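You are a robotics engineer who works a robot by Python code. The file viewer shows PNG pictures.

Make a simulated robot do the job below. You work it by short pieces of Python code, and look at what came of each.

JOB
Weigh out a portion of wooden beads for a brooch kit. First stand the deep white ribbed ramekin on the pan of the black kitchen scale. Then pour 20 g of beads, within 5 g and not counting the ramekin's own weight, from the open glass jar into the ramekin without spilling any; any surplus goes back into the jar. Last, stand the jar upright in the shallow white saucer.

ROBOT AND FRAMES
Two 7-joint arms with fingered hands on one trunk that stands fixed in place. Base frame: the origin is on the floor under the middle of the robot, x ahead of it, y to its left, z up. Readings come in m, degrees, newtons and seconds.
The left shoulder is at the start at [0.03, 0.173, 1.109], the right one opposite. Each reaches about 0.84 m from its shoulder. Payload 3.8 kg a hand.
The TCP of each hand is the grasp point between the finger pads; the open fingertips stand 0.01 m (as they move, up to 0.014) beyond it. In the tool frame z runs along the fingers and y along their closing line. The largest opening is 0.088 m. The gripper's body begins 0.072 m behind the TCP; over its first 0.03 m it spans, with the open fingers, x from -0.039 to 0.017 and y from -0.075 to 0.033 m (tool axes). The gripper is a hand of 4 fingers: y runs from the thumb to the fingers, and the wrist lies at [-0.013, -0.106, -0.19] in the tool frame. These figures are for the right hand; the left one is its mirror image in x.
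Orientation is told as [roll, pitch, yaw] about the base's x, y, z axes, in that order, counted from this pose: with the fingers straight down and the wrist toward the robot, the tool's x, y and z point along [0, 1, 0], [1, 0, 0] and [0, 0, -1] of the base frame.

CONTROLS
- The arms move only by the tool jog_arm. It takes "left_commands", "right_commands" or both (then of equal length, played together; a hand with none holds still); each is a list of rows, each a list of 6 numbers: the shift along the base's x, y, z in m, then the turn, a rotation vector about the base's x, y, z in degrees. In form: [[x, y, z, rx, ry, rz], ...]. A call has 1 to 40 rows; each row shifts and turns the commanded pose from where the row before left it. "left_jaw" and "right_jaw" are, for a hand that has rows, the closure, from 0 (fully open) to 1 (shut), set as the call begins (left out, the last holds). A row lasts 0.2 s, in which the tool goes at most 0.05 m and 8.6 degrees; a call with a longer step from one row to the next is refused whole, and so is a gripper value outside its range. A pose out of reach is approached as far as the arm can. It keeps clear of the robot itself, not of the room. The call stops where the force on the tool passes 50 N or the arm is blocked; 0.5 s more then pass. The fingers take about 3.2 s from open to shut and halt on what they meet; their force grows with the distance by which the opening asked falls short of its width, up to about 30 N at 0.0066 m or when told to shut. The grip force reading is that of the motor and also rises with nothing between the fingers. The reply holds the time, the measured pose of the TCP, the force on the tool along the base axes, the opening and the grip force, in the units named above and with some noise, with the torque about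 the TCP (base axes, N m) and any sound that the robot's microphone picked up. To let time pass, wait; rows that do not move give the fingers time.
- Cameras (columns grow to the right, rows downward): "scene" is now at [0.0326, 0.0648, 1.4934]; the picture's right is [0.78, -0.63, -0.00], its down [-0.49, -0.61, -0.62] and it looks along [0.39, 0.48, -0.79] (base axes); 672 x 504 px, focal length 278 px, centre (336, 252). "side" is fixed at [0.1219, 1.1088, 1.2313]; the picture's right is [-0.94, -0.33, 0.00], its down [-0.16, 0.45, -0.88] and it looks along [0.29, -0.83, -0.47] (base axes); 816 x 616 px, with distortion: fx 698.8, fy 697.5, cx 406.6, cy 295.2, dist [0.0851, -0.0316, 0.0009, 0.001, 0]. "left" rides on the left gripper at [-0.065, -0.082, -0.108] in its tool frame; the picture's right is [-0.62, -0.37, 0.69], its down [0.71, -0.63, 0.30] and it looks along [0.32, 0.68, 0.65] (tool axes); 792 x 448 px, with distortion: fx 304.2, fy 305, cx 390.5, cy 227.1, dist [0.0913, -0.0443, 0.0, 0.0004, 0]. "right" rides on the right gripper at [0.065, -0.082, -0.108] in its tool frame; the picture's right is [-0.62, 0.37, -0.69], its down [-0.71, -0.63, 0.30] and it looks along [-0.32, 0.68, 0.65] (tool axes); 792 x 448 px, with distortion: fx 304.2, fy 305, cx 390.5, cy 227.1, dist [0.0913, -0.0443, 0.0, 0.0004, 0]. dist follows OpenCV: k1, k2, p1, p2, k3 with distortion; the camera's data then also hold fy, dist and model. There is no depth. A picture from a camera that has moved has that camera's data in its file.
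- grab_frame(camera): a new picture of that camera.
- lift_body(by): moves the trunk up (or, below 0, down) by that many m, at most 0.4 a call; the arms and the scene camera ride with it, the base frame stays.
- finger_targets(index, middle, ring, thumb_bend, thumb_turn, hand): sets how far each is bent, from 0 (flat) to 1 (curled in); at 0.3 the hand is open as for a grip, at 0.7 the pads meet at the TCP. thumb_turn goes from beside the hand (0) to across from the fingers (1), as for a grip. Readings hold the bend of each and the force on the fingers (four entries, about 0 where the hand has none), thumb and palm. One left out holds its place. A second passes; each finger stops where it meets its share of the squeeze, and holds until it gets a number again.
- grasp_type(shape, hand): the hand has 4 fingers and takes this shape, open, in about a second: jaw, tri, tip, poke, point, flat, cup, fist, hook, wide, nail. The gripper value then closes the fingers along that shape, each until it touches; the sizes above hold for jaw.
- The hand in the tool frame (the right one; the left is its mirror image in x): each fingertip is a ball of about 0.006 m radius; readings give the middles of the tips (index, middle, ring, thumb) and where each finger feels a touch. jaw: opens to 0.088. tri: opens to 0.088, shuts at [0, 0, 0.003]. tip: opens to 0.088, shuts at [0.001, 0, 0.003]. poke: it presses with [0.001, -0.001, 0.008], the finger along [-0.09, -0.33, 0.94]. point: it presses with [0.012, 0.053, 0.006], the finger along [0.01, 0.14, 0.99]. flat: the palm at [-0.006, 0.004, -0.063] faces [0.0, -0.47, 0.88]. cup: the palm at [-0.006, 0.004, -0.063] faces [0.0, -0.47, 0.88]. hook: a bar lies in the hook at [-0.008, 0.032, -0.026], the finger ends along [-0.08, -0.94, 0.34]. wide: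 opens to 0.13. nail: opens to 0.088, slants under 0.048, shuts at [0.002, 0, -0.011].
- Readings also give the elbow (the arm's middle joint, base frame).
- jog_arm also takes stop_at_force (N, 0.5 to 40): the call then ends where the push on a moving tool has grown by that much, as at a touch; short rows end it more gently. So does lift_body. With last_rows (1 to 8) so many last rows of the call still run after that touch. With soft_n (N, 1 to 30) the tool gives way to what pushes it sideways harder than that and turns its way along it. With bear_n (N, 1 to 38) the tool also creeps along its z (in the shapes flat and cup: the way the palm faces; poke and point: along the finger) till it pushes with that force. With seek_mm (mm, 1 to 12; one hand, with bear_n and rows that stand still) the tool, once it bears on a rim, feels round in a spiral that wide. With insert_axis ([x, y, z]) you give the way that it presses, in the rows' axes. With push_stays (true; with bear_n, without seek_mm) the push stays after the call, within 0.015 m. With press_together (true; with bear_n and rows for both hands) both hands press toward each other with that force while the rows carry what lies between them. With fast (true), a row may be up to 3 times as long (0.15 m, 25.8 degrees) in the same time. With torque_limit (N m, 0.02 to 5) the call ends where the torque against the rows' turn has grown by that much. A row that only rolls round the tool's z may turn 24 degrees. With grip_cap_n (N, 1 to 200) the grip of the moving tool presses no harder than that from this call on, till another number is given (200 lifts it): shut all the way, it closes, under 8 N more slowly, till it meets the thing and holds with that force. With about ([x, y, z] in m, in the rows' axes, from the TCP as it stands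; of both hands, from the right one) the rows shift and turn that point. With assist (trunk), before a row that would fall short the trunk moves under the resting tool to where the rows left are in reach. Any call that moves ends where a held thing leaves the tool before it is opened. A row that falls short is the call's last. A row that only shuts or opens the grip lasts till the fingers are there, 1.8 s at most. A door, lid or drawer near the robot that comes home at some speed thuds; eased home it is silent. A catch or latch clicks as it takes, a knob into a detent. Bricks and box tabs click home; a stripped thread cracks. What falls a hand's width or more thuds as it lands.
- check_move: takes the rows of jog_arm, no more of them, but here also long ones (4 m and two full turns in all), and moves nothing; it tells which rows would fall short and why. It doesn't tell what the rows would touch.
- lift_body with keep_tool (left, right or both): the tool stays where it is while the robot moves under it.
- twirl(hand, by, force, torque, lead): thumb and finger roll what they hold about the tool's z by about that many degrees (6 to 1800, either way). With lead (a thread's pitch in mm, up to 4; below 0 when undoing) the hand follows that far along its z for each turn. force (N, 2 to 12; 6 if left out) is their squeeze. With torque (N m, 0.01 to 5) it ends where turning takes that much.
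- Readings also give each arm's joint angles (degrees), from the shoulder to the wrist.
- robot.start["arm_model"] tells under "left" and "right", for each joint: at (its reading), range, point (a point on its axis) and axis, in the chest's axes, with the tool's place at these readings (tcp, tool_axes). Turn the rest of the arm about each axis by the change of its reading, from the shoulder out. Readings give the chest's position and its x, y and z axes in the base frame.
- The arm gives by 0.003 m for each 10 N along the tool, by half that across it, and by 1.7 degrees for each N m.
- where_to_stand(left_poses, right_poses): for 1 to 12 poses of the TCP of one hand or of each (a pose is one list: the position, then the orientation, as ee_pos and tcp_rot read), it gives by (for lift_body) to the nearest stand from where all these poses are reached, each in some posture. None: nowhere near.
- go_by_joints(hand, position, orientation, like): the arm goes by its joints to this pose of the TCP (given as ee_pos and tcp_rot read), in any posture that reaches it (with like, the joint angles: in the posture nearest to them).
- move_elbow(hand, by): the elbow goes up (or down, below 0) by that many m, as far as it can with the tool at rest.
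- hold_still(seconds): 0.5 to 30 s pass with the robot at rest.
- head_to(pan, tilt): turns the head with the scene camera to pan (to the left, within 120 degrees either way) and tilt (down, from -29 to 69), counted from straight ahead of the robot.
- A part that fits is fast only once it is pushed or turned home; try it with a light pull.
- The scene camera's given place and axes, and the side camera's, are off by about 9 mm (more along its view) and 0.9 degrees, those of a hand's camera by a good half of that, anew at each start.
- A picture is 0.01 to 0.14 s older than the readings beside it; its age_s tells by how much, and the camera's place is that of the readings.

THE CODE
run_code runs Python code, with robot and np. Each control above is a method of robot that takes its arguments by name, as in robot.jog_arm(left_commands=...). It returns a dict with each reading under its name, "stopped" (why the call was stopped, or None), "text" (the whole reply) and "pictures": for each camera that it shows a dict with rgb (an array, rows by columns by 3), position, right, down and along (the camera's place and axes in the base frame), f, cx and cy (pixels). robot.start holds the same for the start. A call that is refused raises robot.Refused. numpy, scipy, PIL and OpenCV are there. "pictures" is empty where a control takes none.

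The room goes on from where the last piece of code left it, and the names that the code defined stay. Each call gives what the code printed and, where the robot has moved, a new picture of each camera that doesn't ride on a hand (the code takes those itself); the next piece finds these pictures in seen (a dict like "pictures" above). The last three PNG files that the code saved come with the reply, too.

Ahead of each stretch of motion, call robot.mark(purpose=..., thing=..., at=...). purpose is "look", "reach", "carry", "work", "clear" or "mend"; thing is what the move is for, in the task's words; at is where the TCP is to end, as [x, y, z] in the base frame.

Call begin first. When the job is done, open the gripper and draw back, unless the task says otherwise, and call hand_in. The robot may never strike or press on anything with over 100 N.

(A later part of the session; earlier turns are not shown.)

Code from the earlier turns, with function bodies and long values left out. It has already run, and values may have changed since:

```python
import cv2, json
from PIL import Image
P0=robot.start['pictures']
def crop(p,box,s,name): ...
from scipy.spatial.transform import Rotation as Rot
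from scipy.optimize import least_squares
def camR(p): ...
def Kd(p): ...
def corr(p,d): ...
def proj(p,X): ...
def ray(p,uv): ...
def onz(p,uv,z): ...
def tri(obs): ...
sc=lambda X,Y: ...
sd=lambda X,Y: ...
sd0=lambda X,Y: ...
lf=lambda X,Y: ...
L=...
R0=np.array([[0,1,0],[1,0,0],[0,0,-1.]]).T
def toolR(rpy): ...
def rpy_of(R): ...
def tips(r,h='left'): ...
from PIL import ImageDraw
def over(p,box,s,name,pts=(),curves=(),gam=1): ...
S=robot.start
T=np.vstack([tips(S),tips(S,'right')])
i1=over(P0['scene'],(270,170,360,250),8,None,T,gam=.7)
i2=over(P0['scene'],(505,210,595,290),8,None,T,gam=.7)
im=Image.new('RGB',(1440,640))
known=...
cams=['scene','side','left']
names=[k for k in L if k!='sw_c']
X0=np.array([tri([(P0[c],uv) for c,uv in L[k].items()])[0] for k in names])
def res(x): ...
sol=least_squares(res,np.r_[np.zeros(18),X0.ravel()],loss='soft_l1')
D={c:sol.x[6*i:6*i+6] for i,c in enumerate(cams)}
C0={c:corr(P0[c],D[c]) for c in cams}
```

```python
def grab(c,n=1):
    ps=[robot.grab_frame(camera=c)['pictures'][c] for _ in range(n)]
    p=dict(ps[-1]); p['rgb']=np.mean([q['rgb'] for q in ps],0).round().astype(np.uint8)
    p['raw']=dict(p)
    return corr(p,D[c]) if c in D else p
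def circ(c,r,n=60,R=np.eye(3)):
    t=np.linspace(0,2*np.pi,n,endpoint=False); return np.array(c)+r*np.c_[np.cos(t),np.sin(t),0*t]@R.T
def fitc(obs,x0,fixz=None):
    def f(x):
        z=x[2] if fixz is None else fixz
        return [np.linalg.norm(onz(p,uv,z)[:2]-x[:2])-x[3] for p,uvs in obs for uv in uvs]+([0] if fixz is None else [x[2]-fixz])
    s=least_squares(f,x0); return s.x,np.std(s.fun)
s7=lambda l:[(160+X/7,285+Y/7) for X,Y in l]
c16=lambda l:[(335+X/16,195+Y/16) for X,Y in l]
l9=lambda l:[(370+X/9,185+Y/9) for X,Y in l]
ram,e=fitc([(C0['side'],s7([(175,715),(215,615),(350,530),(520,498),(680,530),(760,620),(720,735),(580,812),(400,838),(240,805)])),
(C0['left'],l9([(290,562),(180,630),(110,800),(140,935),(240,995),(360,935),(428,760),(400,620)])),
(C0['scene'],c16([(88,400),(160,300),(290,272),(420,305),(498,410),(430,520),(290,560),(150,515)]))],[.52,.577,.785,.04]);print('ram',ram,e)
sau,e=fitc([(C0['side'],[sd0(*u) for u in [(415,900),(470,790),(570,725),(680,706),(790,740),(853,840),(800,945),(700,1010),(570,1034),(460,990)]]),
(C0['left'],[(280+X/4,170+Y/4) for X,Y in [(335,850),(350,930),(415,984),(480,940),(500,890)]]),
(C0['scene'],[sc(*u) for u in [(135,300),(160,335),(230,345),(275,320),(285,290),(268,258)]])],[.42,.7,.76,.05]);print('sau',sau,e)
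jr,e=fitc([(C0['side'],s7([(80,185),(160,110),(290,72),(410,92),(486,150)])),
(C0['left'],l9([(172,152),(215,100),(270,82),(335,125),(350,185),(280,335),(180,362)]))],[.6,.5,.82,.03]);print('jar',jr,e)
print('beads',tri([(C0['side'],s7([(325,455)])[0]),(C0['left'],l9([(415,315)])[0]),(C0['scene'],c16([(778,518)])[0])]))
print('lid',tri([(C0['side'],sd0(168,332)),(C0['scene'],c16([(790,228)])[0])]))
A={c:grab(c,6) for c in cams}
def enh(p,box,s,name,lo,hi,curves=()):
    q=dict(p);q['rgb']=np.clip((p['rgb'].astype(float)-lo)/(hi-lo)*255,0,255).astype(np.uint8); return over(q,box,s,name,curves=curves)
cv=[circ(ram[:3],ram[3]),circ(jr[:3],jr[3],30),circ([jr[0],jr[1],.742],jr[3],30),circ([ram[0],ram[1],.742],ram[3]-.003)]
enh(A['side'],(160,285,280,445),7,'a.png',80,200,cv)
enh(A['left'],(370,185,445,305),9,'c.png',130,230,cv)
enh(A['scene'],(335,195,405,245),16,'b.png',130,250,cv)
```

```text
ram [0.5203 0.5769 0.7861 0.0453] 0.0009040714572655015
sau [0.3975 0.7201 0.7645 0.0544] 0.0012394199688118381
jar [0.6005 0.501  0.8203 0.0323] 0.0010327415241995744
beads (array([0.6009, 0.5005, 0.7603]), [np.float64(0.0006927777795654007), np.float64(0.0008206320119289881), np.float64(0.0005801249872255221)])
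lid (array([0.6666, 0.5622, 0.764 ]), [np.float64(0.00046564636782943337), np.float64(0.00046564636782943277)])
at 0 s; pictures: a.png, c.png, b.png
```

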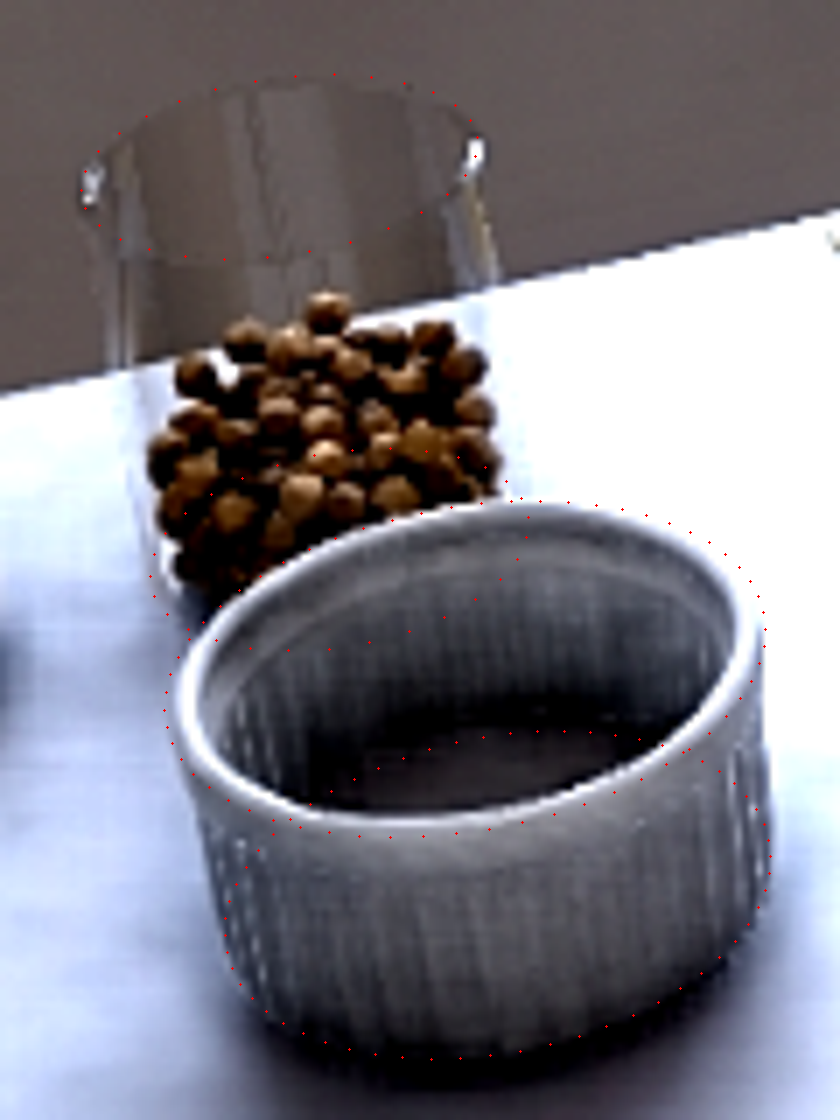

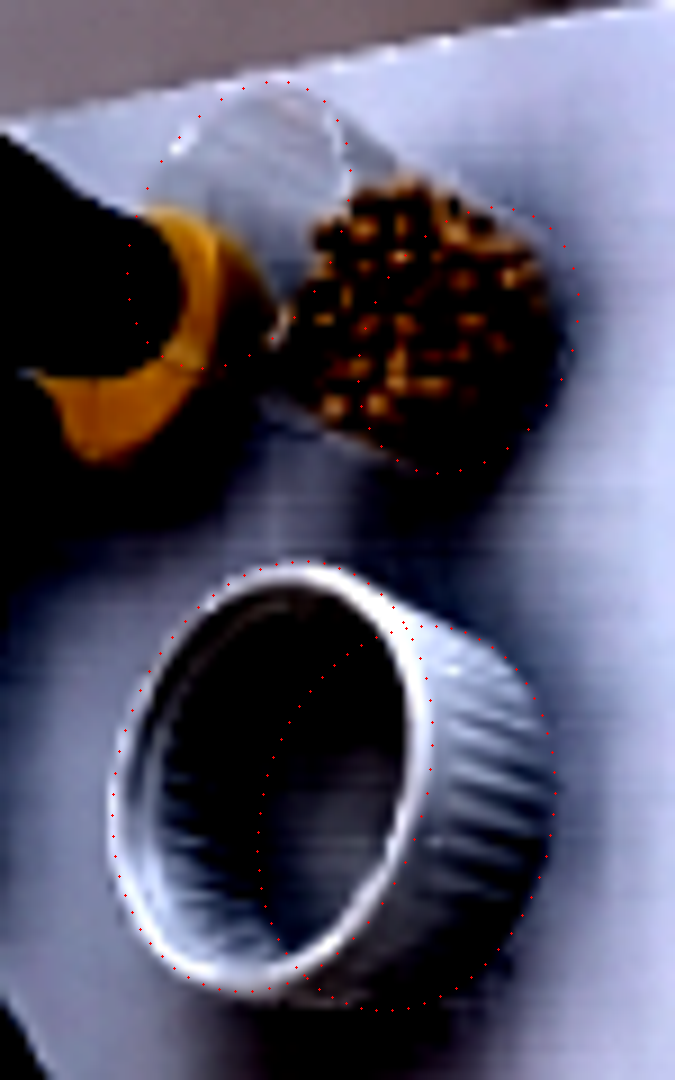

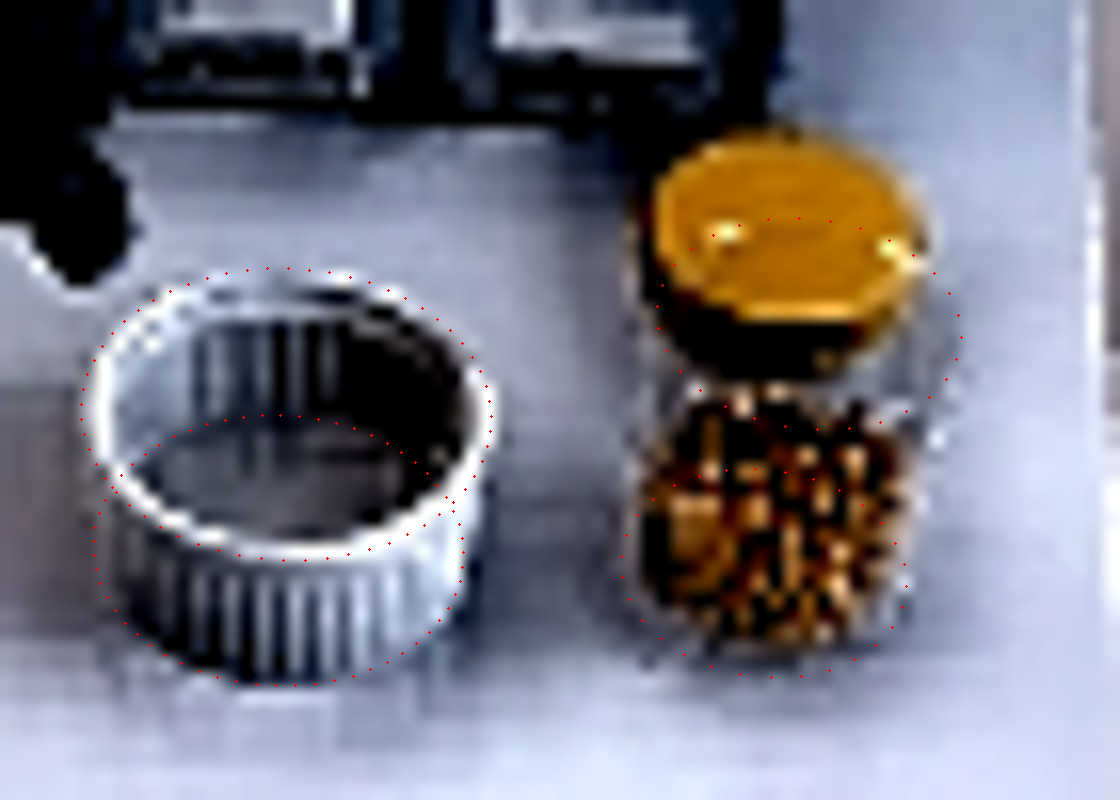

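```python
ZT=.742; ZS=.760
U=np.array([1,1,0])/2**.5; V=np.array([-1,1,0])/2**.5; Z=np.array([0,0,1.])
uv=lambda X:np.array([X@U,X@V,X[2]])
W=lambda u,v,z:u*U+v*V+z*Z
for p in [(220,536),(483,557),(460,892),(155,865)]: print('scale',uv(onz(C0['scene'],sc(*p),ZS)))
for p in [(608,215),(290,203)]: print('cab base',uv(onz(C0['scene'],sc(*p),ZT)))
X,e=tri([(C0['scene'],(389.5,160)),(C0['side'],(37,237))]);print('cab top R',uv(X),e)
X,e=tri([(C0['scene'],(293,154)),(C0['side'],(47,425))]);print('cab top L',uv(X),e)
for n,p in dict(clip1=(372,447),clip2=(394,483),spool=(637,560)).items(): print(n,uv(onz(C0['side'],p,.75 if n!='spool' else .81)))
print(uv(ram[:3]),uv(jr[:3]),uv(sau[:3]))
for z in (.745,.748,.751):
  print('saucer floor',fitc([(C0['side'],[sd0(*u) for u in [(514,925),(560,850),(660,814),(740,840),(768,895),(720,970),(620,1003),(540,980)]])],[.4,.72,.746,.03],fixz=z))
from scipy.spatial.transform import Slerp, RotationSpline
from scipy.interpolate import CubicSpline, PchipInterpolator
last=robot.start
def pose(r=None):
    r=r or last; return np.array(r['left_ee_pos']),toolR(r['left_tcp_rot'])
def rows_of(Ps,Rs):
    return [list(map(float,np.r_[Ps[i+1]-Ps[i],Rot.from_matrix(Rs[i+1]@Rs[i].T).as_rotvec(degrees=True)])) for i in range(len(Ps)-1)]
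def Rz(a): return Rot.from_euler('z',a,degrees=True).as_matrix()
def Rax(ax,a): return Rot.from_rotvec(np.array(ax)/np.linalg.norm(ax)*np.radians(a)).as_matrix()
def dirv(a): return np.array([np.cos(np.radians(a)),np.sin(np.radians(a)),0])
def sideR(az,pitch):
    f=dirv(az);p=np.radians(pitch);z=np.cos(p)*f-np.sin(p)*Z;x=-np.cos(p)*Z-np.sin(p)*f
    return np.array([x,np.cross(z,x),z]).T
AM=robot.start['arm_model']['left']
def fk(q,chest=np.array([0,0,1.1095])):
    R=np.eye(3);t=np.zeros(3);pts=[]
    for i in range(7):
        p=np.array(AM['point'][i]);pts.append(R@p+t+chest)
        Ri=Rax(AM['axis'][i],q[i]-AM['at'][i]); t=t+R@(p-Ri@p);R=R@Ri
    return R@AM['tcp']+t+chest,R@np.array(AM['tool_axes']).T,np.array(pts)
rng=np.array(AM['range'])
def ik(P,R,q0):
    def f(q):
        p,r,_=fk(q);return np.r_[(p-P)*1000,Rot.from_matrix(r@R.T).as_rotvec(degrees=True)*5,(q-q0)*.03]
    s=least_squares(f,np.clip(q0,rng[:,0]+3.1,rng[:,1]-3.1),bounds=(rng[:,0]+3,rng[:,1]-3));return s.x,np.linalg.norm(s.fun[:6])
def follow(wps,q,n=5,pr=True):
    for (n0,p0,r0),(n1,p1,r1) in zip(wps[:-1],wps[1:]):
        sl=Slerp([0,1],Rot.from_matrix([r0,r1]));em=0
        for t in np.linspace(0,1,n+1)[1:]:
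            q,e=ik(p0+(p1-p0)*t,sl(t).as_matrix(),q);em=max(em,e)
        pts=fk(q)[2]
        if pr: print(n1,np.round(q),round(em,1),'elb',np.round(uv(pts[3]),2),'wr',np.round(uv(pts[5]),2))
    return q
p0,r0=pose()
Rr=toolR([0,0,45]);Rg=sideR(5,20)
def pourR(az,t,pitch=20): return Rax(np.cross(Z,dirv(az)),t)@sideR(az,pitch)
wps=[('s',p0,r0),('ram',W(.776,.036,.77),Rr),('up',W(.75,.04,.84),Rr),('scale',W(.49,.096,.79),Rr),('up',W(.49,.096,.87),Rr),('prejar',W(.72,-.02,.83),Rg),('jar',W(.785,-.075,.795),Rg),('lift',W(.77,-.05,.87),Rg),
('pre',W(.52,.17,.87),pourR(-45,20)),('p60',W(.49,.15,.83),pourR(-45,60)),('p95',W(.49,.14,.84),pourR(-45,95)),('back',W(.52,.17,.87),pourR(-45,20)),('sau',W(.795,.22,.80),sideR(20,20))]
follow(wps,np.array(last['left_joint angles']))
print(robot.check_move(left_commands=rows_of([w[1] for w in wps],[w[2] for w in wps]))['text'])
```

```text
scale [0.5779 0.1833 0.76  ]
scale [0.5779 0.0144 0.76  ]
scale [0.3594 0.0144 0.76  ]
scale [0.358  0.1805 0.76  ]
cab base [ 0.9291 -0.0662  0.742 ]
cab base [0.9197 0.1881 0.742 ]
cab top R [ 0.9247 -0.0695  0.9396] [np.float64(0.00023688766542154135), np.float64(0.0002368876654218655)]
cab top L [0.9252 0.2662 0.9408] [np.float64(0.0021124138337284826), np.float64(0.002112413833728482)]
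clip1 [0.6606 0.1724 0.75  ]
clip2 [0.6617 0.2296 0.75  ]
spool [0.558  0.4359 0.81  ]
[0.7759 0.04   0.7861] [ 0.7788 -0.0704  0.8203] [0.7902 0.2281 0.7645]
saucer floor (array([0.3985, 0.7178, 0.745 , 0.0315]), np.float64(0.00031391811502343))
saucer floor (array([0.3968, 0.7202, 0.748 , 0.0313]), np.float64(0.00031198134418621736))
saucer floor (array([0.3951, 0.7226, 0.751 , 0.0311]), np.float64(0.000310044573349395))
ram [  53.   61.   21.   70.   77.  -24. -100.] 0.2 elb [0.46 0.15 1.15] wr [0.67 0.05 0.96]
up [ 55.  48.  23.  84.  77. -26. -97.] 0.0 elb [0.44 0.17 1.22] wr [0.64 0.05 1.03]
scale [ 86.  45.  37. 141.  18. -57. -49.] 0.0 elb [0.38 0.29 1.22] wr [0.38 0.11 0.98]
up [ 92.  28.  49. 144.  33. -44. -53.] 12.5 elb [0.34 0.27 1.31] wr [0.4  0.11 1.06]
prejar [ 86.  90.  64. 103. -16. -67.   0.] 0.0 elb [0.39 0.27 0.99] wr [0.51 0.02 0.88]
jar [ 71.  96.  65.  78. -16. -58.   3.] 0.0 elb [0.42 0.19 0.97] wr [ 0.58 -0.04  0.85]
lift [ 78.  86.  68.  95.  -7. -63.  -3.] 0.0 elb [0.42 0.24 1.01] wr [ 0.56 -0.01  0.92]
pre [ 120.   43.   44.  120. -106.  -32.   76.] 0.1 elb [0.27 0.37 1.24] wr [0.41 0.32 0.98]
p60 [ 82.  27.  15. 141. -19. -37.  -9.] 0.0 elb [0.35 0.26 1.31] wr [0.38 0.2  1.01]
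p95 [ 48.  31.   6. 144.  38. -61. -50.] 4.0 elb [0.4  0.16 1.3 ] wr [0.38 0.07 1.02]
back [ 114.   39.   36.  120. -101.  -38.   73.] 1.4 elb [0.29 0.35 1.25] wr [0.41 0.32 0.98]
sau [ 85.  71.  38.  80. -12. -53.  39.] 0.0 elb [0.41 0.29 1.08] wr [0.58 0.2  0.85]
every row is in reach
left fingertips at the last pose, as now bent (base frame): [[0.392, 0.766, 0.804], [0.388, 0.765, 0.79], [0.381, 0.763, 0.778], [0.424, 0.672, 0.799]]
at 0 s; pictures: scene, side
```

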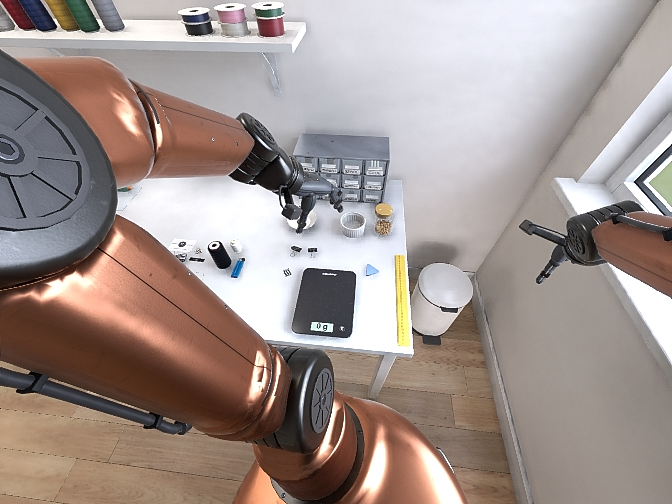

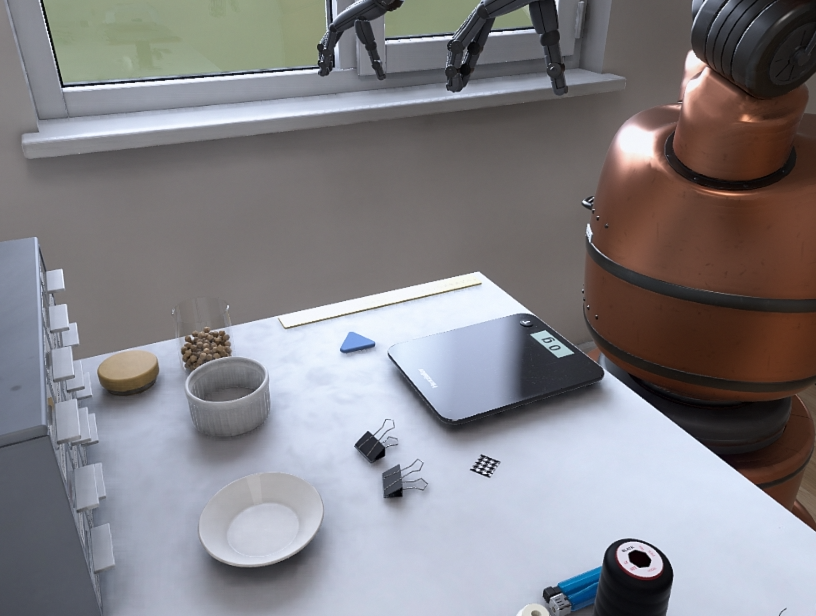

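```python
def smooth_path(pts,Rs,vmax=.036,wmax=6.5,nmin=3,ease=True):
    pts=np.array(pts,float)
    d=np.array([max(np.linalg.norm(pts[i+1]-pts[i])/vmax,np.degrees(Rot.from_matrix(Rs[i+1]@Rs[i].T).magnitude())/wmax,1e-3) for i in range(len(pts)-1)])
    k=np.r_[0,np.cumsum(d)]
    fp=PchipInterpolator(k,pts); fr=RotationSpline(k,Rot.from_matrix(Rs)) if False else None
    rv=np.array([Rot.from_matrix(R@Rs[0].T).as_rotvec() for R in Rs]); fv=PchipInterpolator(k,rv)
    tt=np.linspace(0,k[-1],400);PP=fp(tt);RR=Rot.from_rotvec(fv(tt))
    ds=np.maximum(np.linalg.norm(np.diff(PP,axis=0),axis=1)/vmax,np.degrees((RR[1:]*RR[:-1].inv()).magnitude())/wmax)+1e-9
    s=np.r_[0,np.cumsum(ds)]
    n=max(nmin,int(np.ceil(s[-1]))+(2 if ease else 0))
    w=np.array([min(1,(i+1)/3,(n-i)/3) for i in range(n)]) if ease else np.ones(n)
    t=np.interp(np.r_[0,np.cumsum(w)]/w.sum()*s[-1],s,tt)
    return fp(t),[Rot.from_rotvec(v).as_matrix()@Rs[0] for v in fv(t)]
def show(r):
    print('t',r.get('clock'),'stopped',r['stopped'])
    for k in r:
        if k.startswith('left_') or 'sound' in k or k=='chest position': print(' ',k,r[k])
def go(wps,vmax=.036,wmax=6.5,ease=True,nmin=3,quiet=False,**kw):
    global last
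    p,R=pose();Ps,Rs=smooth_path([p]+[w[0] for w in wps],[R]+[w[1] for w in wps],vmax,wmax,nmin,ease)
    last=robot.jog_arm(left_commands=rows_of(Ps,Rs),**kw)
    if not quiet: show(last)
    return last
Rr=toolR([0,0,15])
ramc=np.array([ram[0],ram[1],0])
pg=ramc-0.004*Rr[:,0]+Z*.769
robot.mark(purpose='reach',thing='deep white ribbed ramekin',at=list(map(float,pg)))
last=robot.grasp_type(shape='wide',hand='left')
go([(pg+Z*.13-U*.03,Rr),(pg+Z*.06,Rr)])
print(last['text'])
pl=grab('left',2)
over(pl,(300,100,792,448),2.6,'a.png',curves=[circ(ram[:3],ram[3]),circ(jr[:3],jr[3],30),circ([jr[0],jr[1],.742],jr[3],30),circ([ram[0],ram[1],.742],ram[3]-.003)])
```

```text
t 4.7 stopped None
  left_ee_pos [0.5201, 0.574, 0.8271]
  left_tcp_rot [-0.1, 0.1, 14.9]
  left_force [0.7, 0.4, 0.2]
  left_wrist_torque [-0.03, -0.04, 0.06]
  left_finger_gap 0.1298
  left_grip_force 0.1
  left_shape wide
  left_bend [0.13, 0.15, 0.12, 0.0, 1.0]
  left_finger forces [0.1, 0.0, 0.1, 0.0, 0.1, 0.0]
  left_fingertips [[-0.005, 0.0702, -0.0115], [0.0092, 0.071, -0.0112], [0.0234, 0.0724, -0.0136], [-0.0009, -0.0703, -0.0126]]
  left_joint angles [44.9, 52.3, -1.6, 68.7, 31.2, 15.8, -63.9]
  left_elbow [0.2254, 0.4166, 1.1993]
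  chest position [0.0004, 0.0004, 1.1095]
clock: 4.7
left_ee_pos: [0.5201, 0.574, 0.8271]
left_tcp_rot: [-0.1, 0.1, 14.9]
left_force: [0.7, 0.4, 0.2]
left_wrist_torque: [-0.03, -0.04, 0.06]
left_finger_gap: 0.1298
left_grip_force: 0.1
left_shape: wide
left_bend: [0.13, 0.15, 0.12, 0.0, 1.0]
left_finger forces: [0.1, 0.0, 0.1, 0.0, 0.1, 0.0]
left_fingertips: [[-0.005, 0.0702, -0.0115], [0.0092, 0.071, -0.0112], [0.0234, 0.0724, -0.0136], [-0.0009, -0.0703, -0.0126]]
left_joint angles: [44.9, 52.3, -1.6, 68.7, 31.2, 15.8, -63.9]
left_elbow: [0.2254, 0.4166, 1.1993]
right_ee_pos: [0.5915, 0.0489, 1.0128]
right_tcp_rot: [-0.1, 0.0, -0.1]
right_force: [-0.6, -0.3, -0.4]
right_wrist_torque: [-0.03, 0.03, 0.02]
right_finger_gap: 0.0874
right_grip_force: 0.1
right_shape: jaw
right_bend: [0.3, 0.3, 0.3, 0.3, 0.97]
right_finger forces: [0.0, 0.0, 0.0, 0.0, 0.0, 0.0]
right_fingertips: [[0.0052, 0.049, 0.0023], [-0.0081, 0.0507, 0.0026], [-0.0231, 0.0497, 0.0], [-0.0001, -0.0498, 0.0007]]
right_joint angles: [-37.8, 49.7, -17.5, 83.3, -42.5, 28.8, 56.8]
right_elbow: [0.2493, -0.0902, 1.3342]
left joints allow a turn about the tool's z of: [40.0, -100.0]
trunk travel left (down, up): [-0.116, 0.474]
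chest position: [0.0004, 0.0004, 1.1095]
chest axes: [[1.0, 0.0, -0.0003], [0.0, 1.0, -0.0002], [0.0003, 0.0002, 1.0]]
head pan, tilt: [51.0, 51.8]
at 5 s; pictures: scene, side, a.png
```

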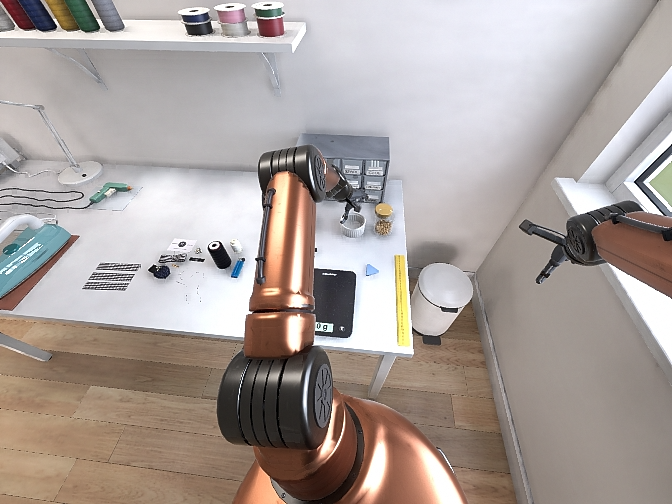

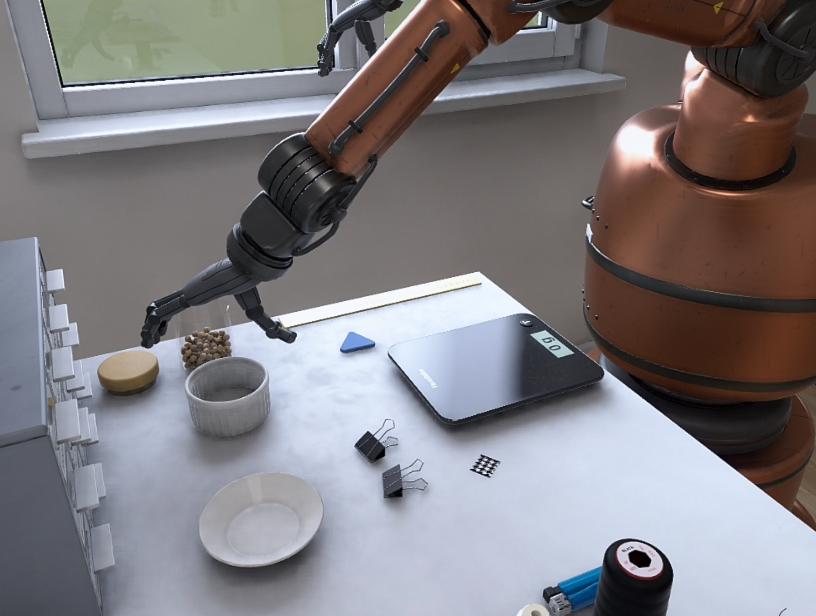

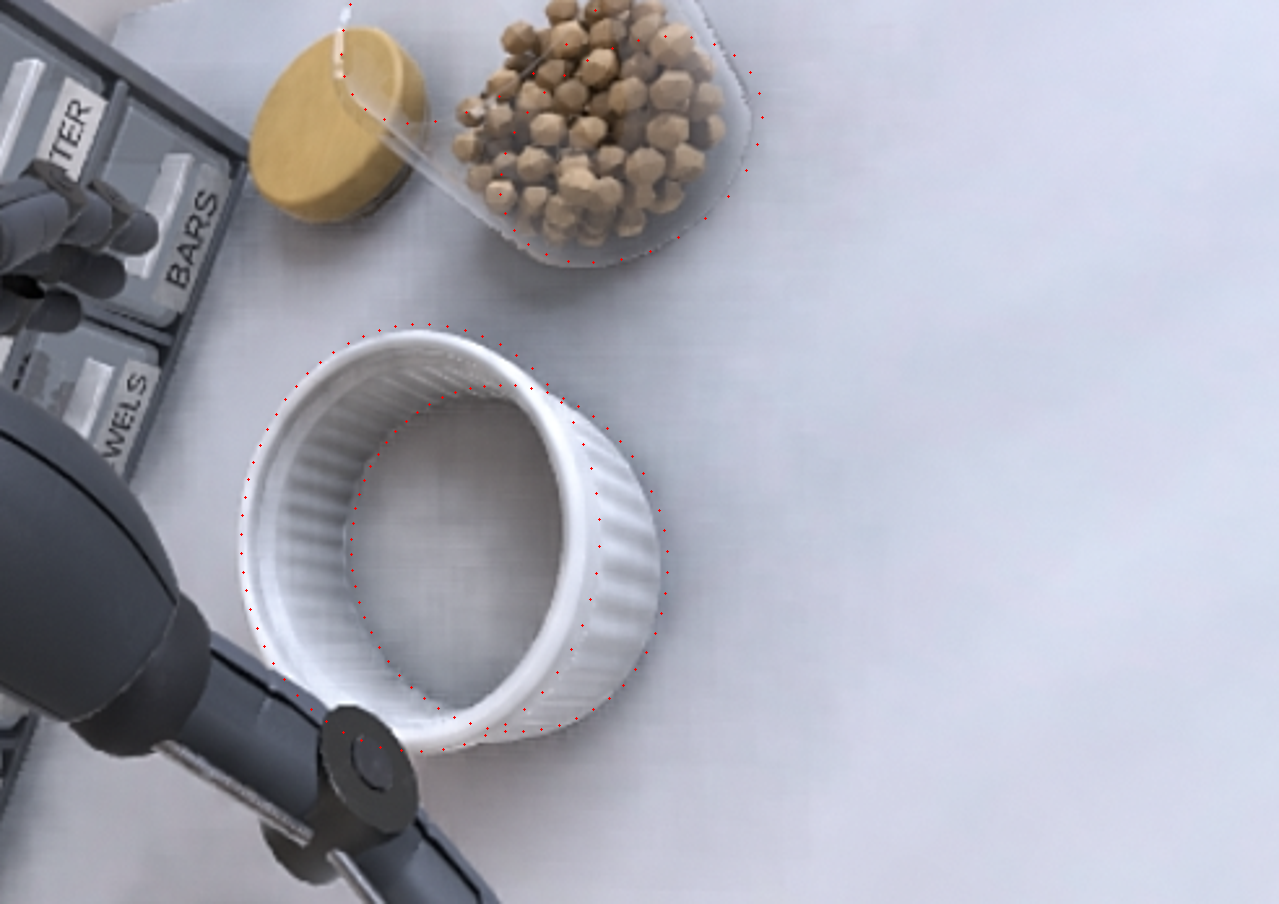

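```python
pl_a=pl
over(pl,(400,20,620,220),5,'b.png',curves=[circ(jr[:3],jr[3],30),circ([jr[0],jr[1],.742],jr[3],30)],gam=1.5)
ramc=np.array([.5213,.5778,0])
pg=ramc-0.004*Rr[:,0]+Z*.769
go([(pg,Rr)],vmax=.022)
last=robot.jog_arm(left_commands=[[0]*6]*1,left_jaw=1,grip_cap_n=12);show(last)
pl=grab('left',1)
over(pl,(250,100,700,448),2.6,'a.png')
over(grab('side'),(120,230,340,450),4,'c.png')
```

```text
t 6.0 stopped None
  left_ee_pos [0.5224, 0.5746, 0.7708]
  left_tcp_rot [0.2, -0.2, 15.0]
  left_force [-1.2, -0.3, -0.7]
  left_wrist_torque [-0.01, 0.03, -0.01]
  left_finger_gap 0.1298
  left_grip_force 0.1
  left_shape wide
  left_bend [0.13, 0.15, 0.12, 0.0, 1.0]
  left_finger forces [0.0, 0.0, 0.0, 0.1, 0.0, 0.1]
  left_fingertips [[-0.005, 0.0702, -0.0115], [0.0092, 0.071, -0.0112], [0.0234, 0.0724, -0.0136], [-0.0009, -0.0703, -0.0126]]
  left_joint angles [48.3, 60.5, 2.6, 63.4, 30.8, 12.5, -67.2]
  left_elbow [0.2338, 0.4273, 1.1536]
  chest position [0.0004, 0.0005, 1.1095]
t 8.9 stopped None
  left_ee_pos [0.5214, 0.5748, 0.7728]
  left_tcp_rot [0.1, 0.1, 15.0]
  left_force [-0.2, 0.8, 4.5]
  left_mean force [0.16, -0.15, 0.87]
  left_wrist_torque [-0.06, 0.3, -0.03]
  left_finger_gap 0.1025
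  left_grip_force 4.8
  left_shape wide
  left_bend [0.35, 0.4, 0.4, 0.0, 0.97]
  left_finger forces [3.5, 2.6, 0.0, 0.0, 7.6, 0.0]
  left_fingertips [[-0.0049, 0.0426, 0.0047], [0.0095, 0.0388, 0.0017], [0.0226, 0.0402, 0.0003], [0.0013, -0.0659, -0.0085]]
  left_touch [[-0.0054, 0.0344, -0.0148], [0.0094, 0.0348, 0.0032], None, [-0.002, -0.0523, -0.0129]]
  left_joint angles [47.8, 60.2, 1.8, 63.3, 30.8, 13.2, -66.5]
  left_elbow [0.2328, 0.4251, 1.1546]
  chest position [0.0002, 0.0001, 1.1096]
at 9 s; pictures: scene, side, b.png, a.png, c.png
```

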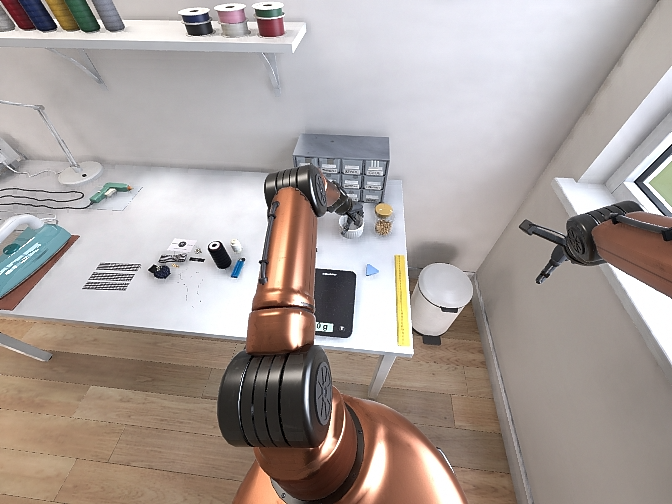

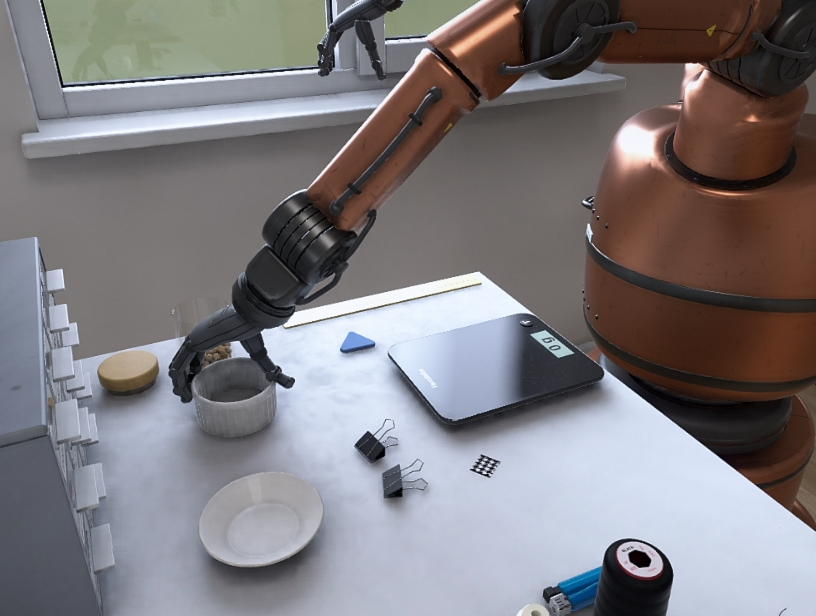

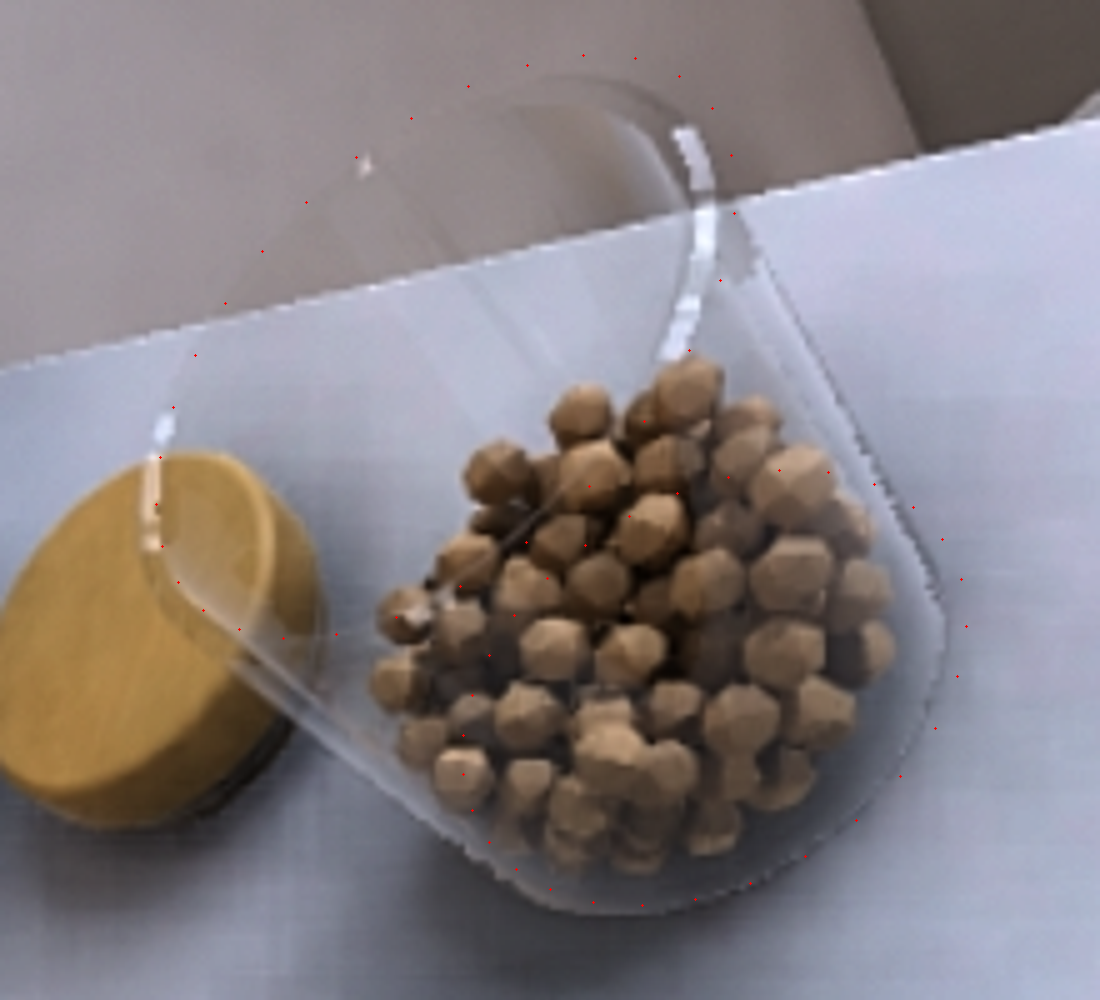

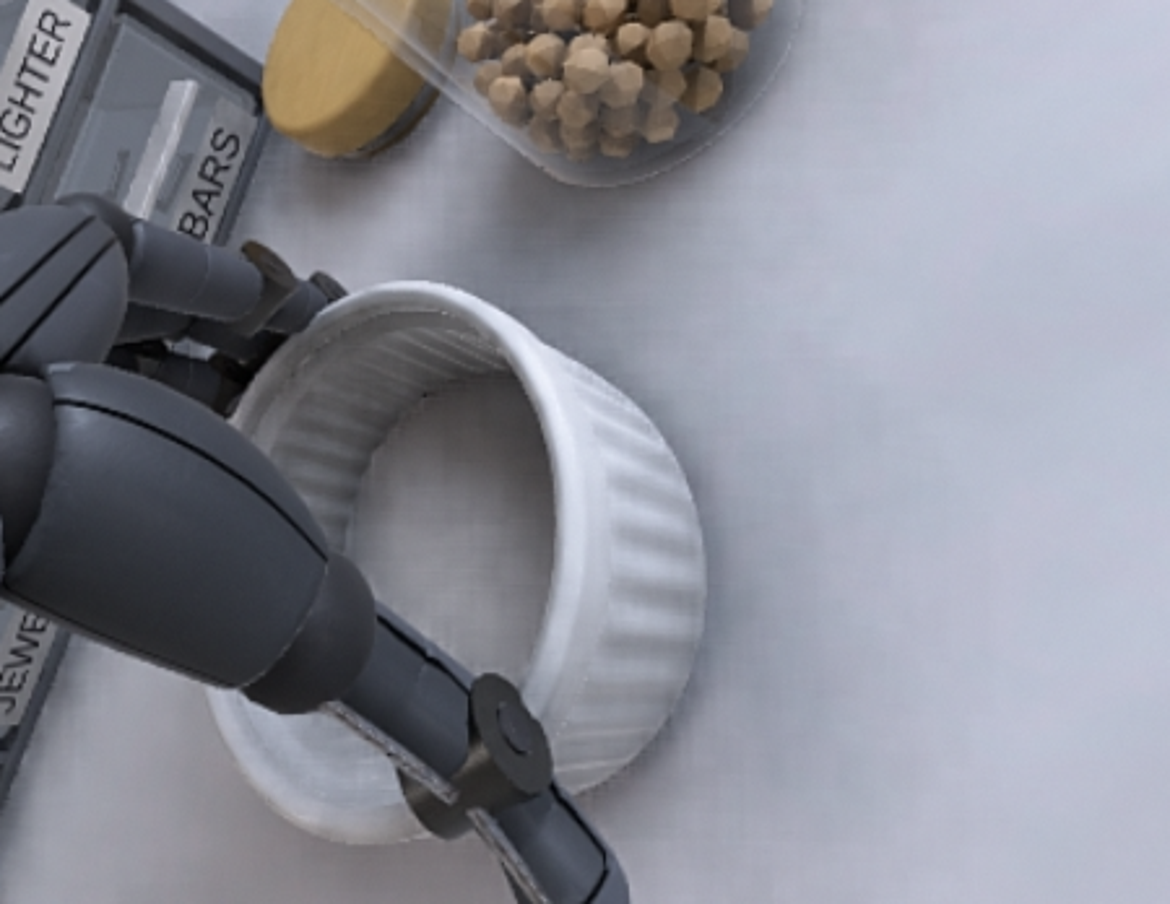

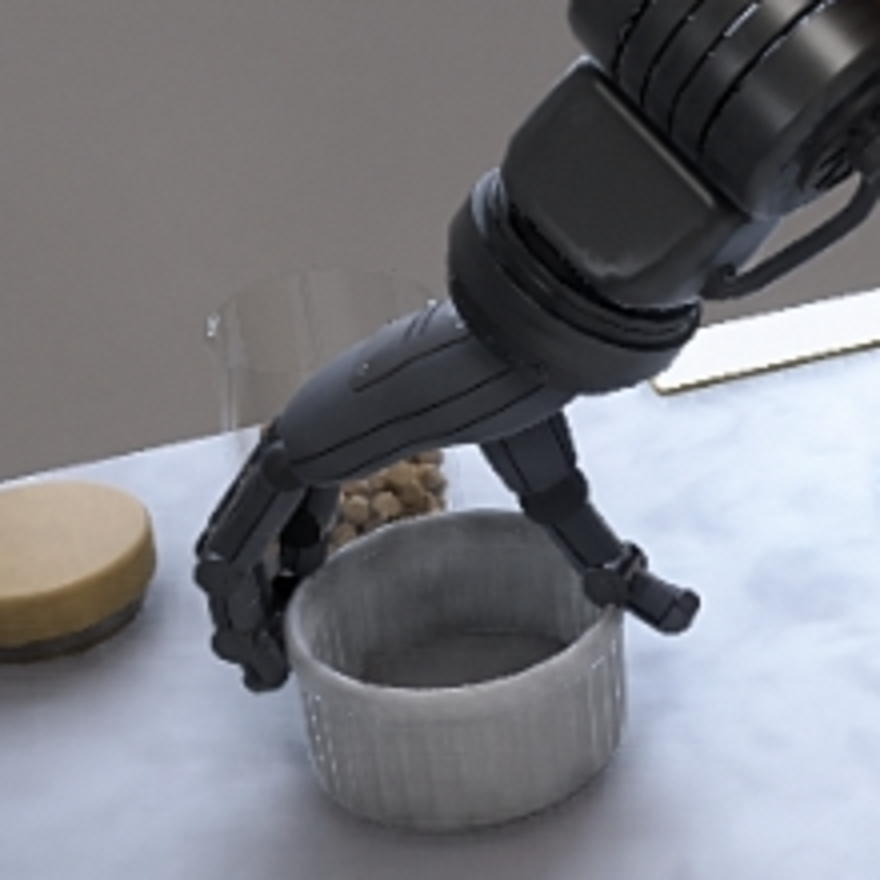

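```python
p,R=pose()
pg2=p-0.013*Rr[:,1];pg2[2]=.775
robot.mark(purpose='mend',thing='deep white ribbed ramekin',at=list(map(float,pg2)))
d=-0.0135*Rr[:,1]+Z*.004
last=robot.jog_arm(left_commands=[list(map(float,d*w))+[0,0,0] for w in (0,.15,.3,.3,.25)],left_jaw=.22);show(last)
over(grab('left',1),(250,100,700,448),2.6,'a.png')
over(grab('side'),(120,230,340,450),4,'c.png')
```

```text
t 10.8 stopped None
  left_ee_pos [0.5098, 0.5714, 0.7733]
  left_tcp_rot [0.1, 0.2, 14.9]
  left_force [-0.4, 0.2, 0.3]
  left_wrist_torque [0.01, 0.02, 0.01]
  left_finger_gap 0.1018
  left_grip_force 2.6
  left_shape wide
  left_bend [0.34, 0.4, 0.41, 0.0, 0.97]
  left_finger forces [0.0, 1.0, 0.1, 0.1, 0.8, 0.0]
  left_fingertips [[-0.0049, 0.0447, 0.0041], [0.0095, 0.0388, 0.0017], [0.0226, 0.0402, 0.0003], [0.0009, -0.0657, -0.009]]
  left_touch [None, [0.0096, 0.0331, 0.0034], None, [-0.001, -0.0519, -0.0114]]
  left_joint angles [50.0, 58.0, 4.6, 68.1, 30.6, 10.8, -68.7]
  left_elbow [0.2205, 0.4316, 1.1634]
  chest position [0.0005, 0.0004, 1.1095]
at 11 s; pictures: scene, side, a.png, c.png
```

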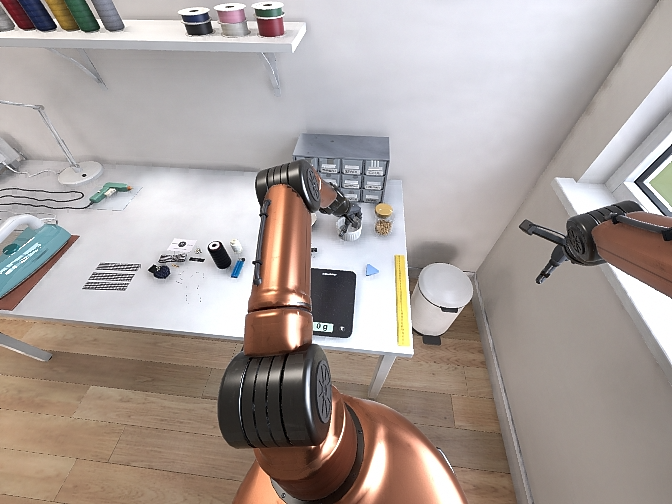

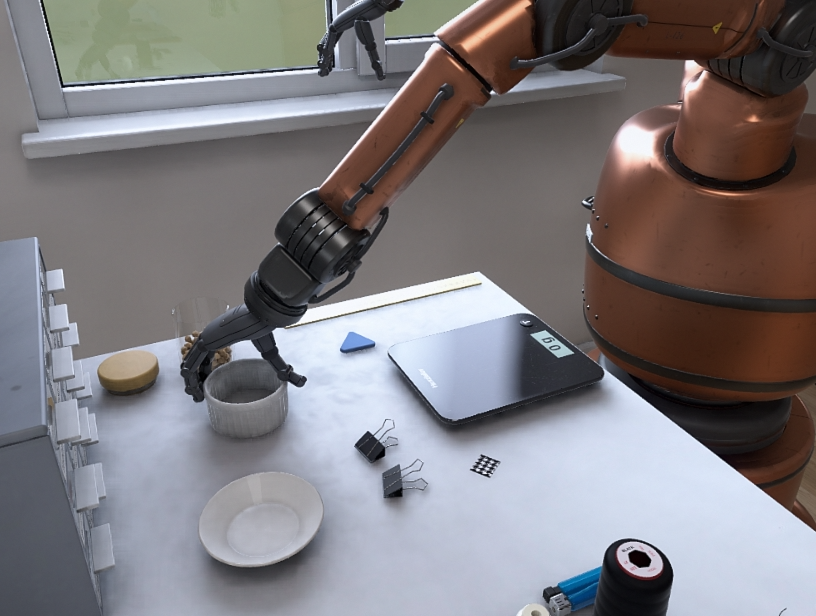

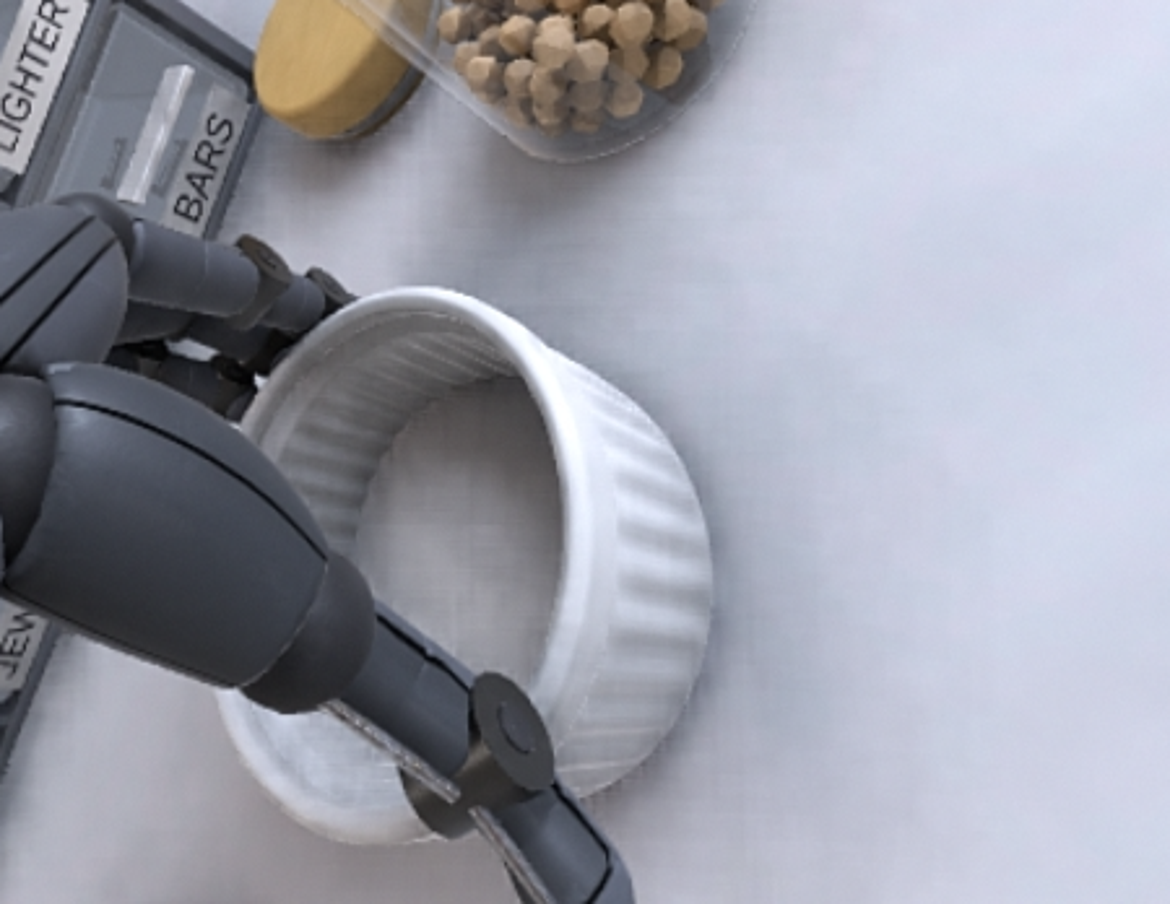

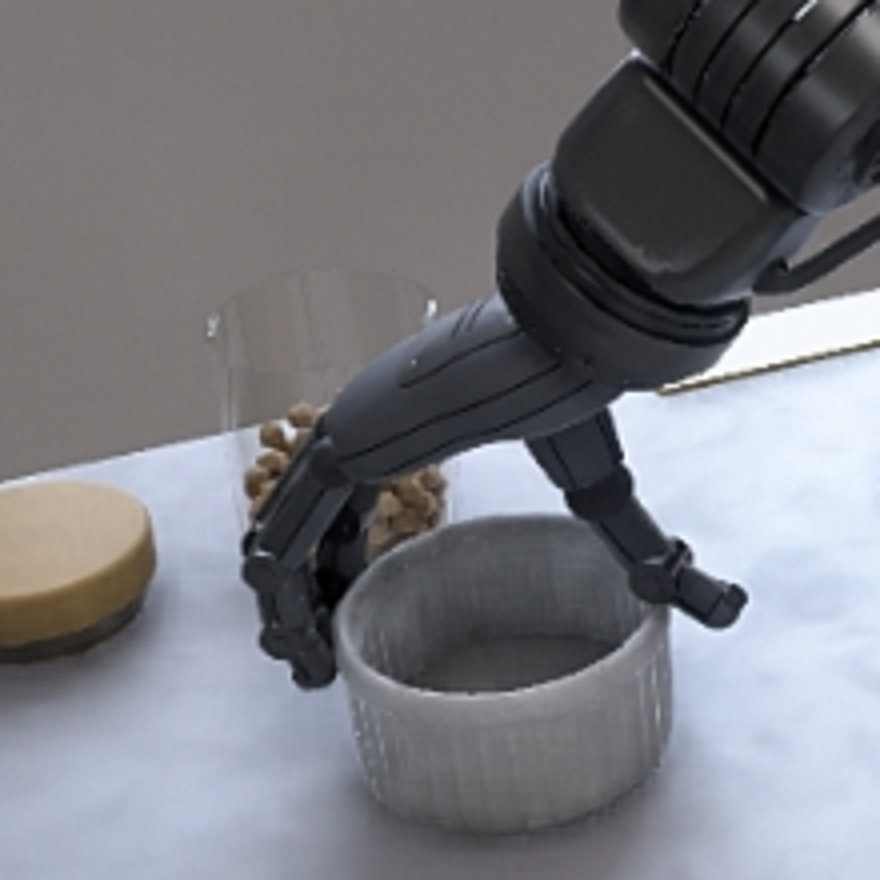

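```python
p,R=pose()
pg2=p-0.015*Rr[:,1]
robot.mark(purpose='mend',thing='deep white ribbed ramekin',at=list(map(float,pg2)))
last=robot.finger_targets(index=.2,middle=.2,ring=.2,hand='left');show(last)
if min(t[1] for t in last['left_fingertips'][:3])>.056:
    go([(pg2,Rr)],vmax=.02)
    last=robot.finger_targets(thumb_bend=.33,hand='left');show(last)
over(grab('left',1),(250,100,700,448),2.6,'a.png')
over(grab('side'),(120,230,340,450),4,'c.png')
```

```text
t 12.1 stopped None
  left_ee_pos [0.5099, 0.5715, 0.7736]
  left_tcp_rot [0.1, 0.1, 15.0]
  left_force [0.0, 0.4, 0.5]
  left_mean force [0.17, 0.04, 0.03]
  left_wrist_torque [-0.03, 0.01, -0.03]
  left_finger_gap 0.1033
  left_grip_force 0.1
  left_shape fingers
  left_bend [0.27, 0.22, 0.25, 0.0, 1.0]
  left_finger forces [0.0, 0.1, 0.0, 0.0, 0.0, 0.0]
  left_fingertips [[-0.0064, 0.0517, 0.0004], [0.011, 0.0608, 0.0018], [0.024, 0.0576, -0.0032], [0.0009, -0.0657, -0.009]]
  left_joint angles [50.1, 58.0, 4.7, 68.1, 30.6, 10.7, -68.8]
  left_elbow [0.2191, 0.4301, 1.1659]
  chest position [0.0004, 0.0004, 1.1095]
at 12 s; pictures: scene, side, a.png, c.png
```

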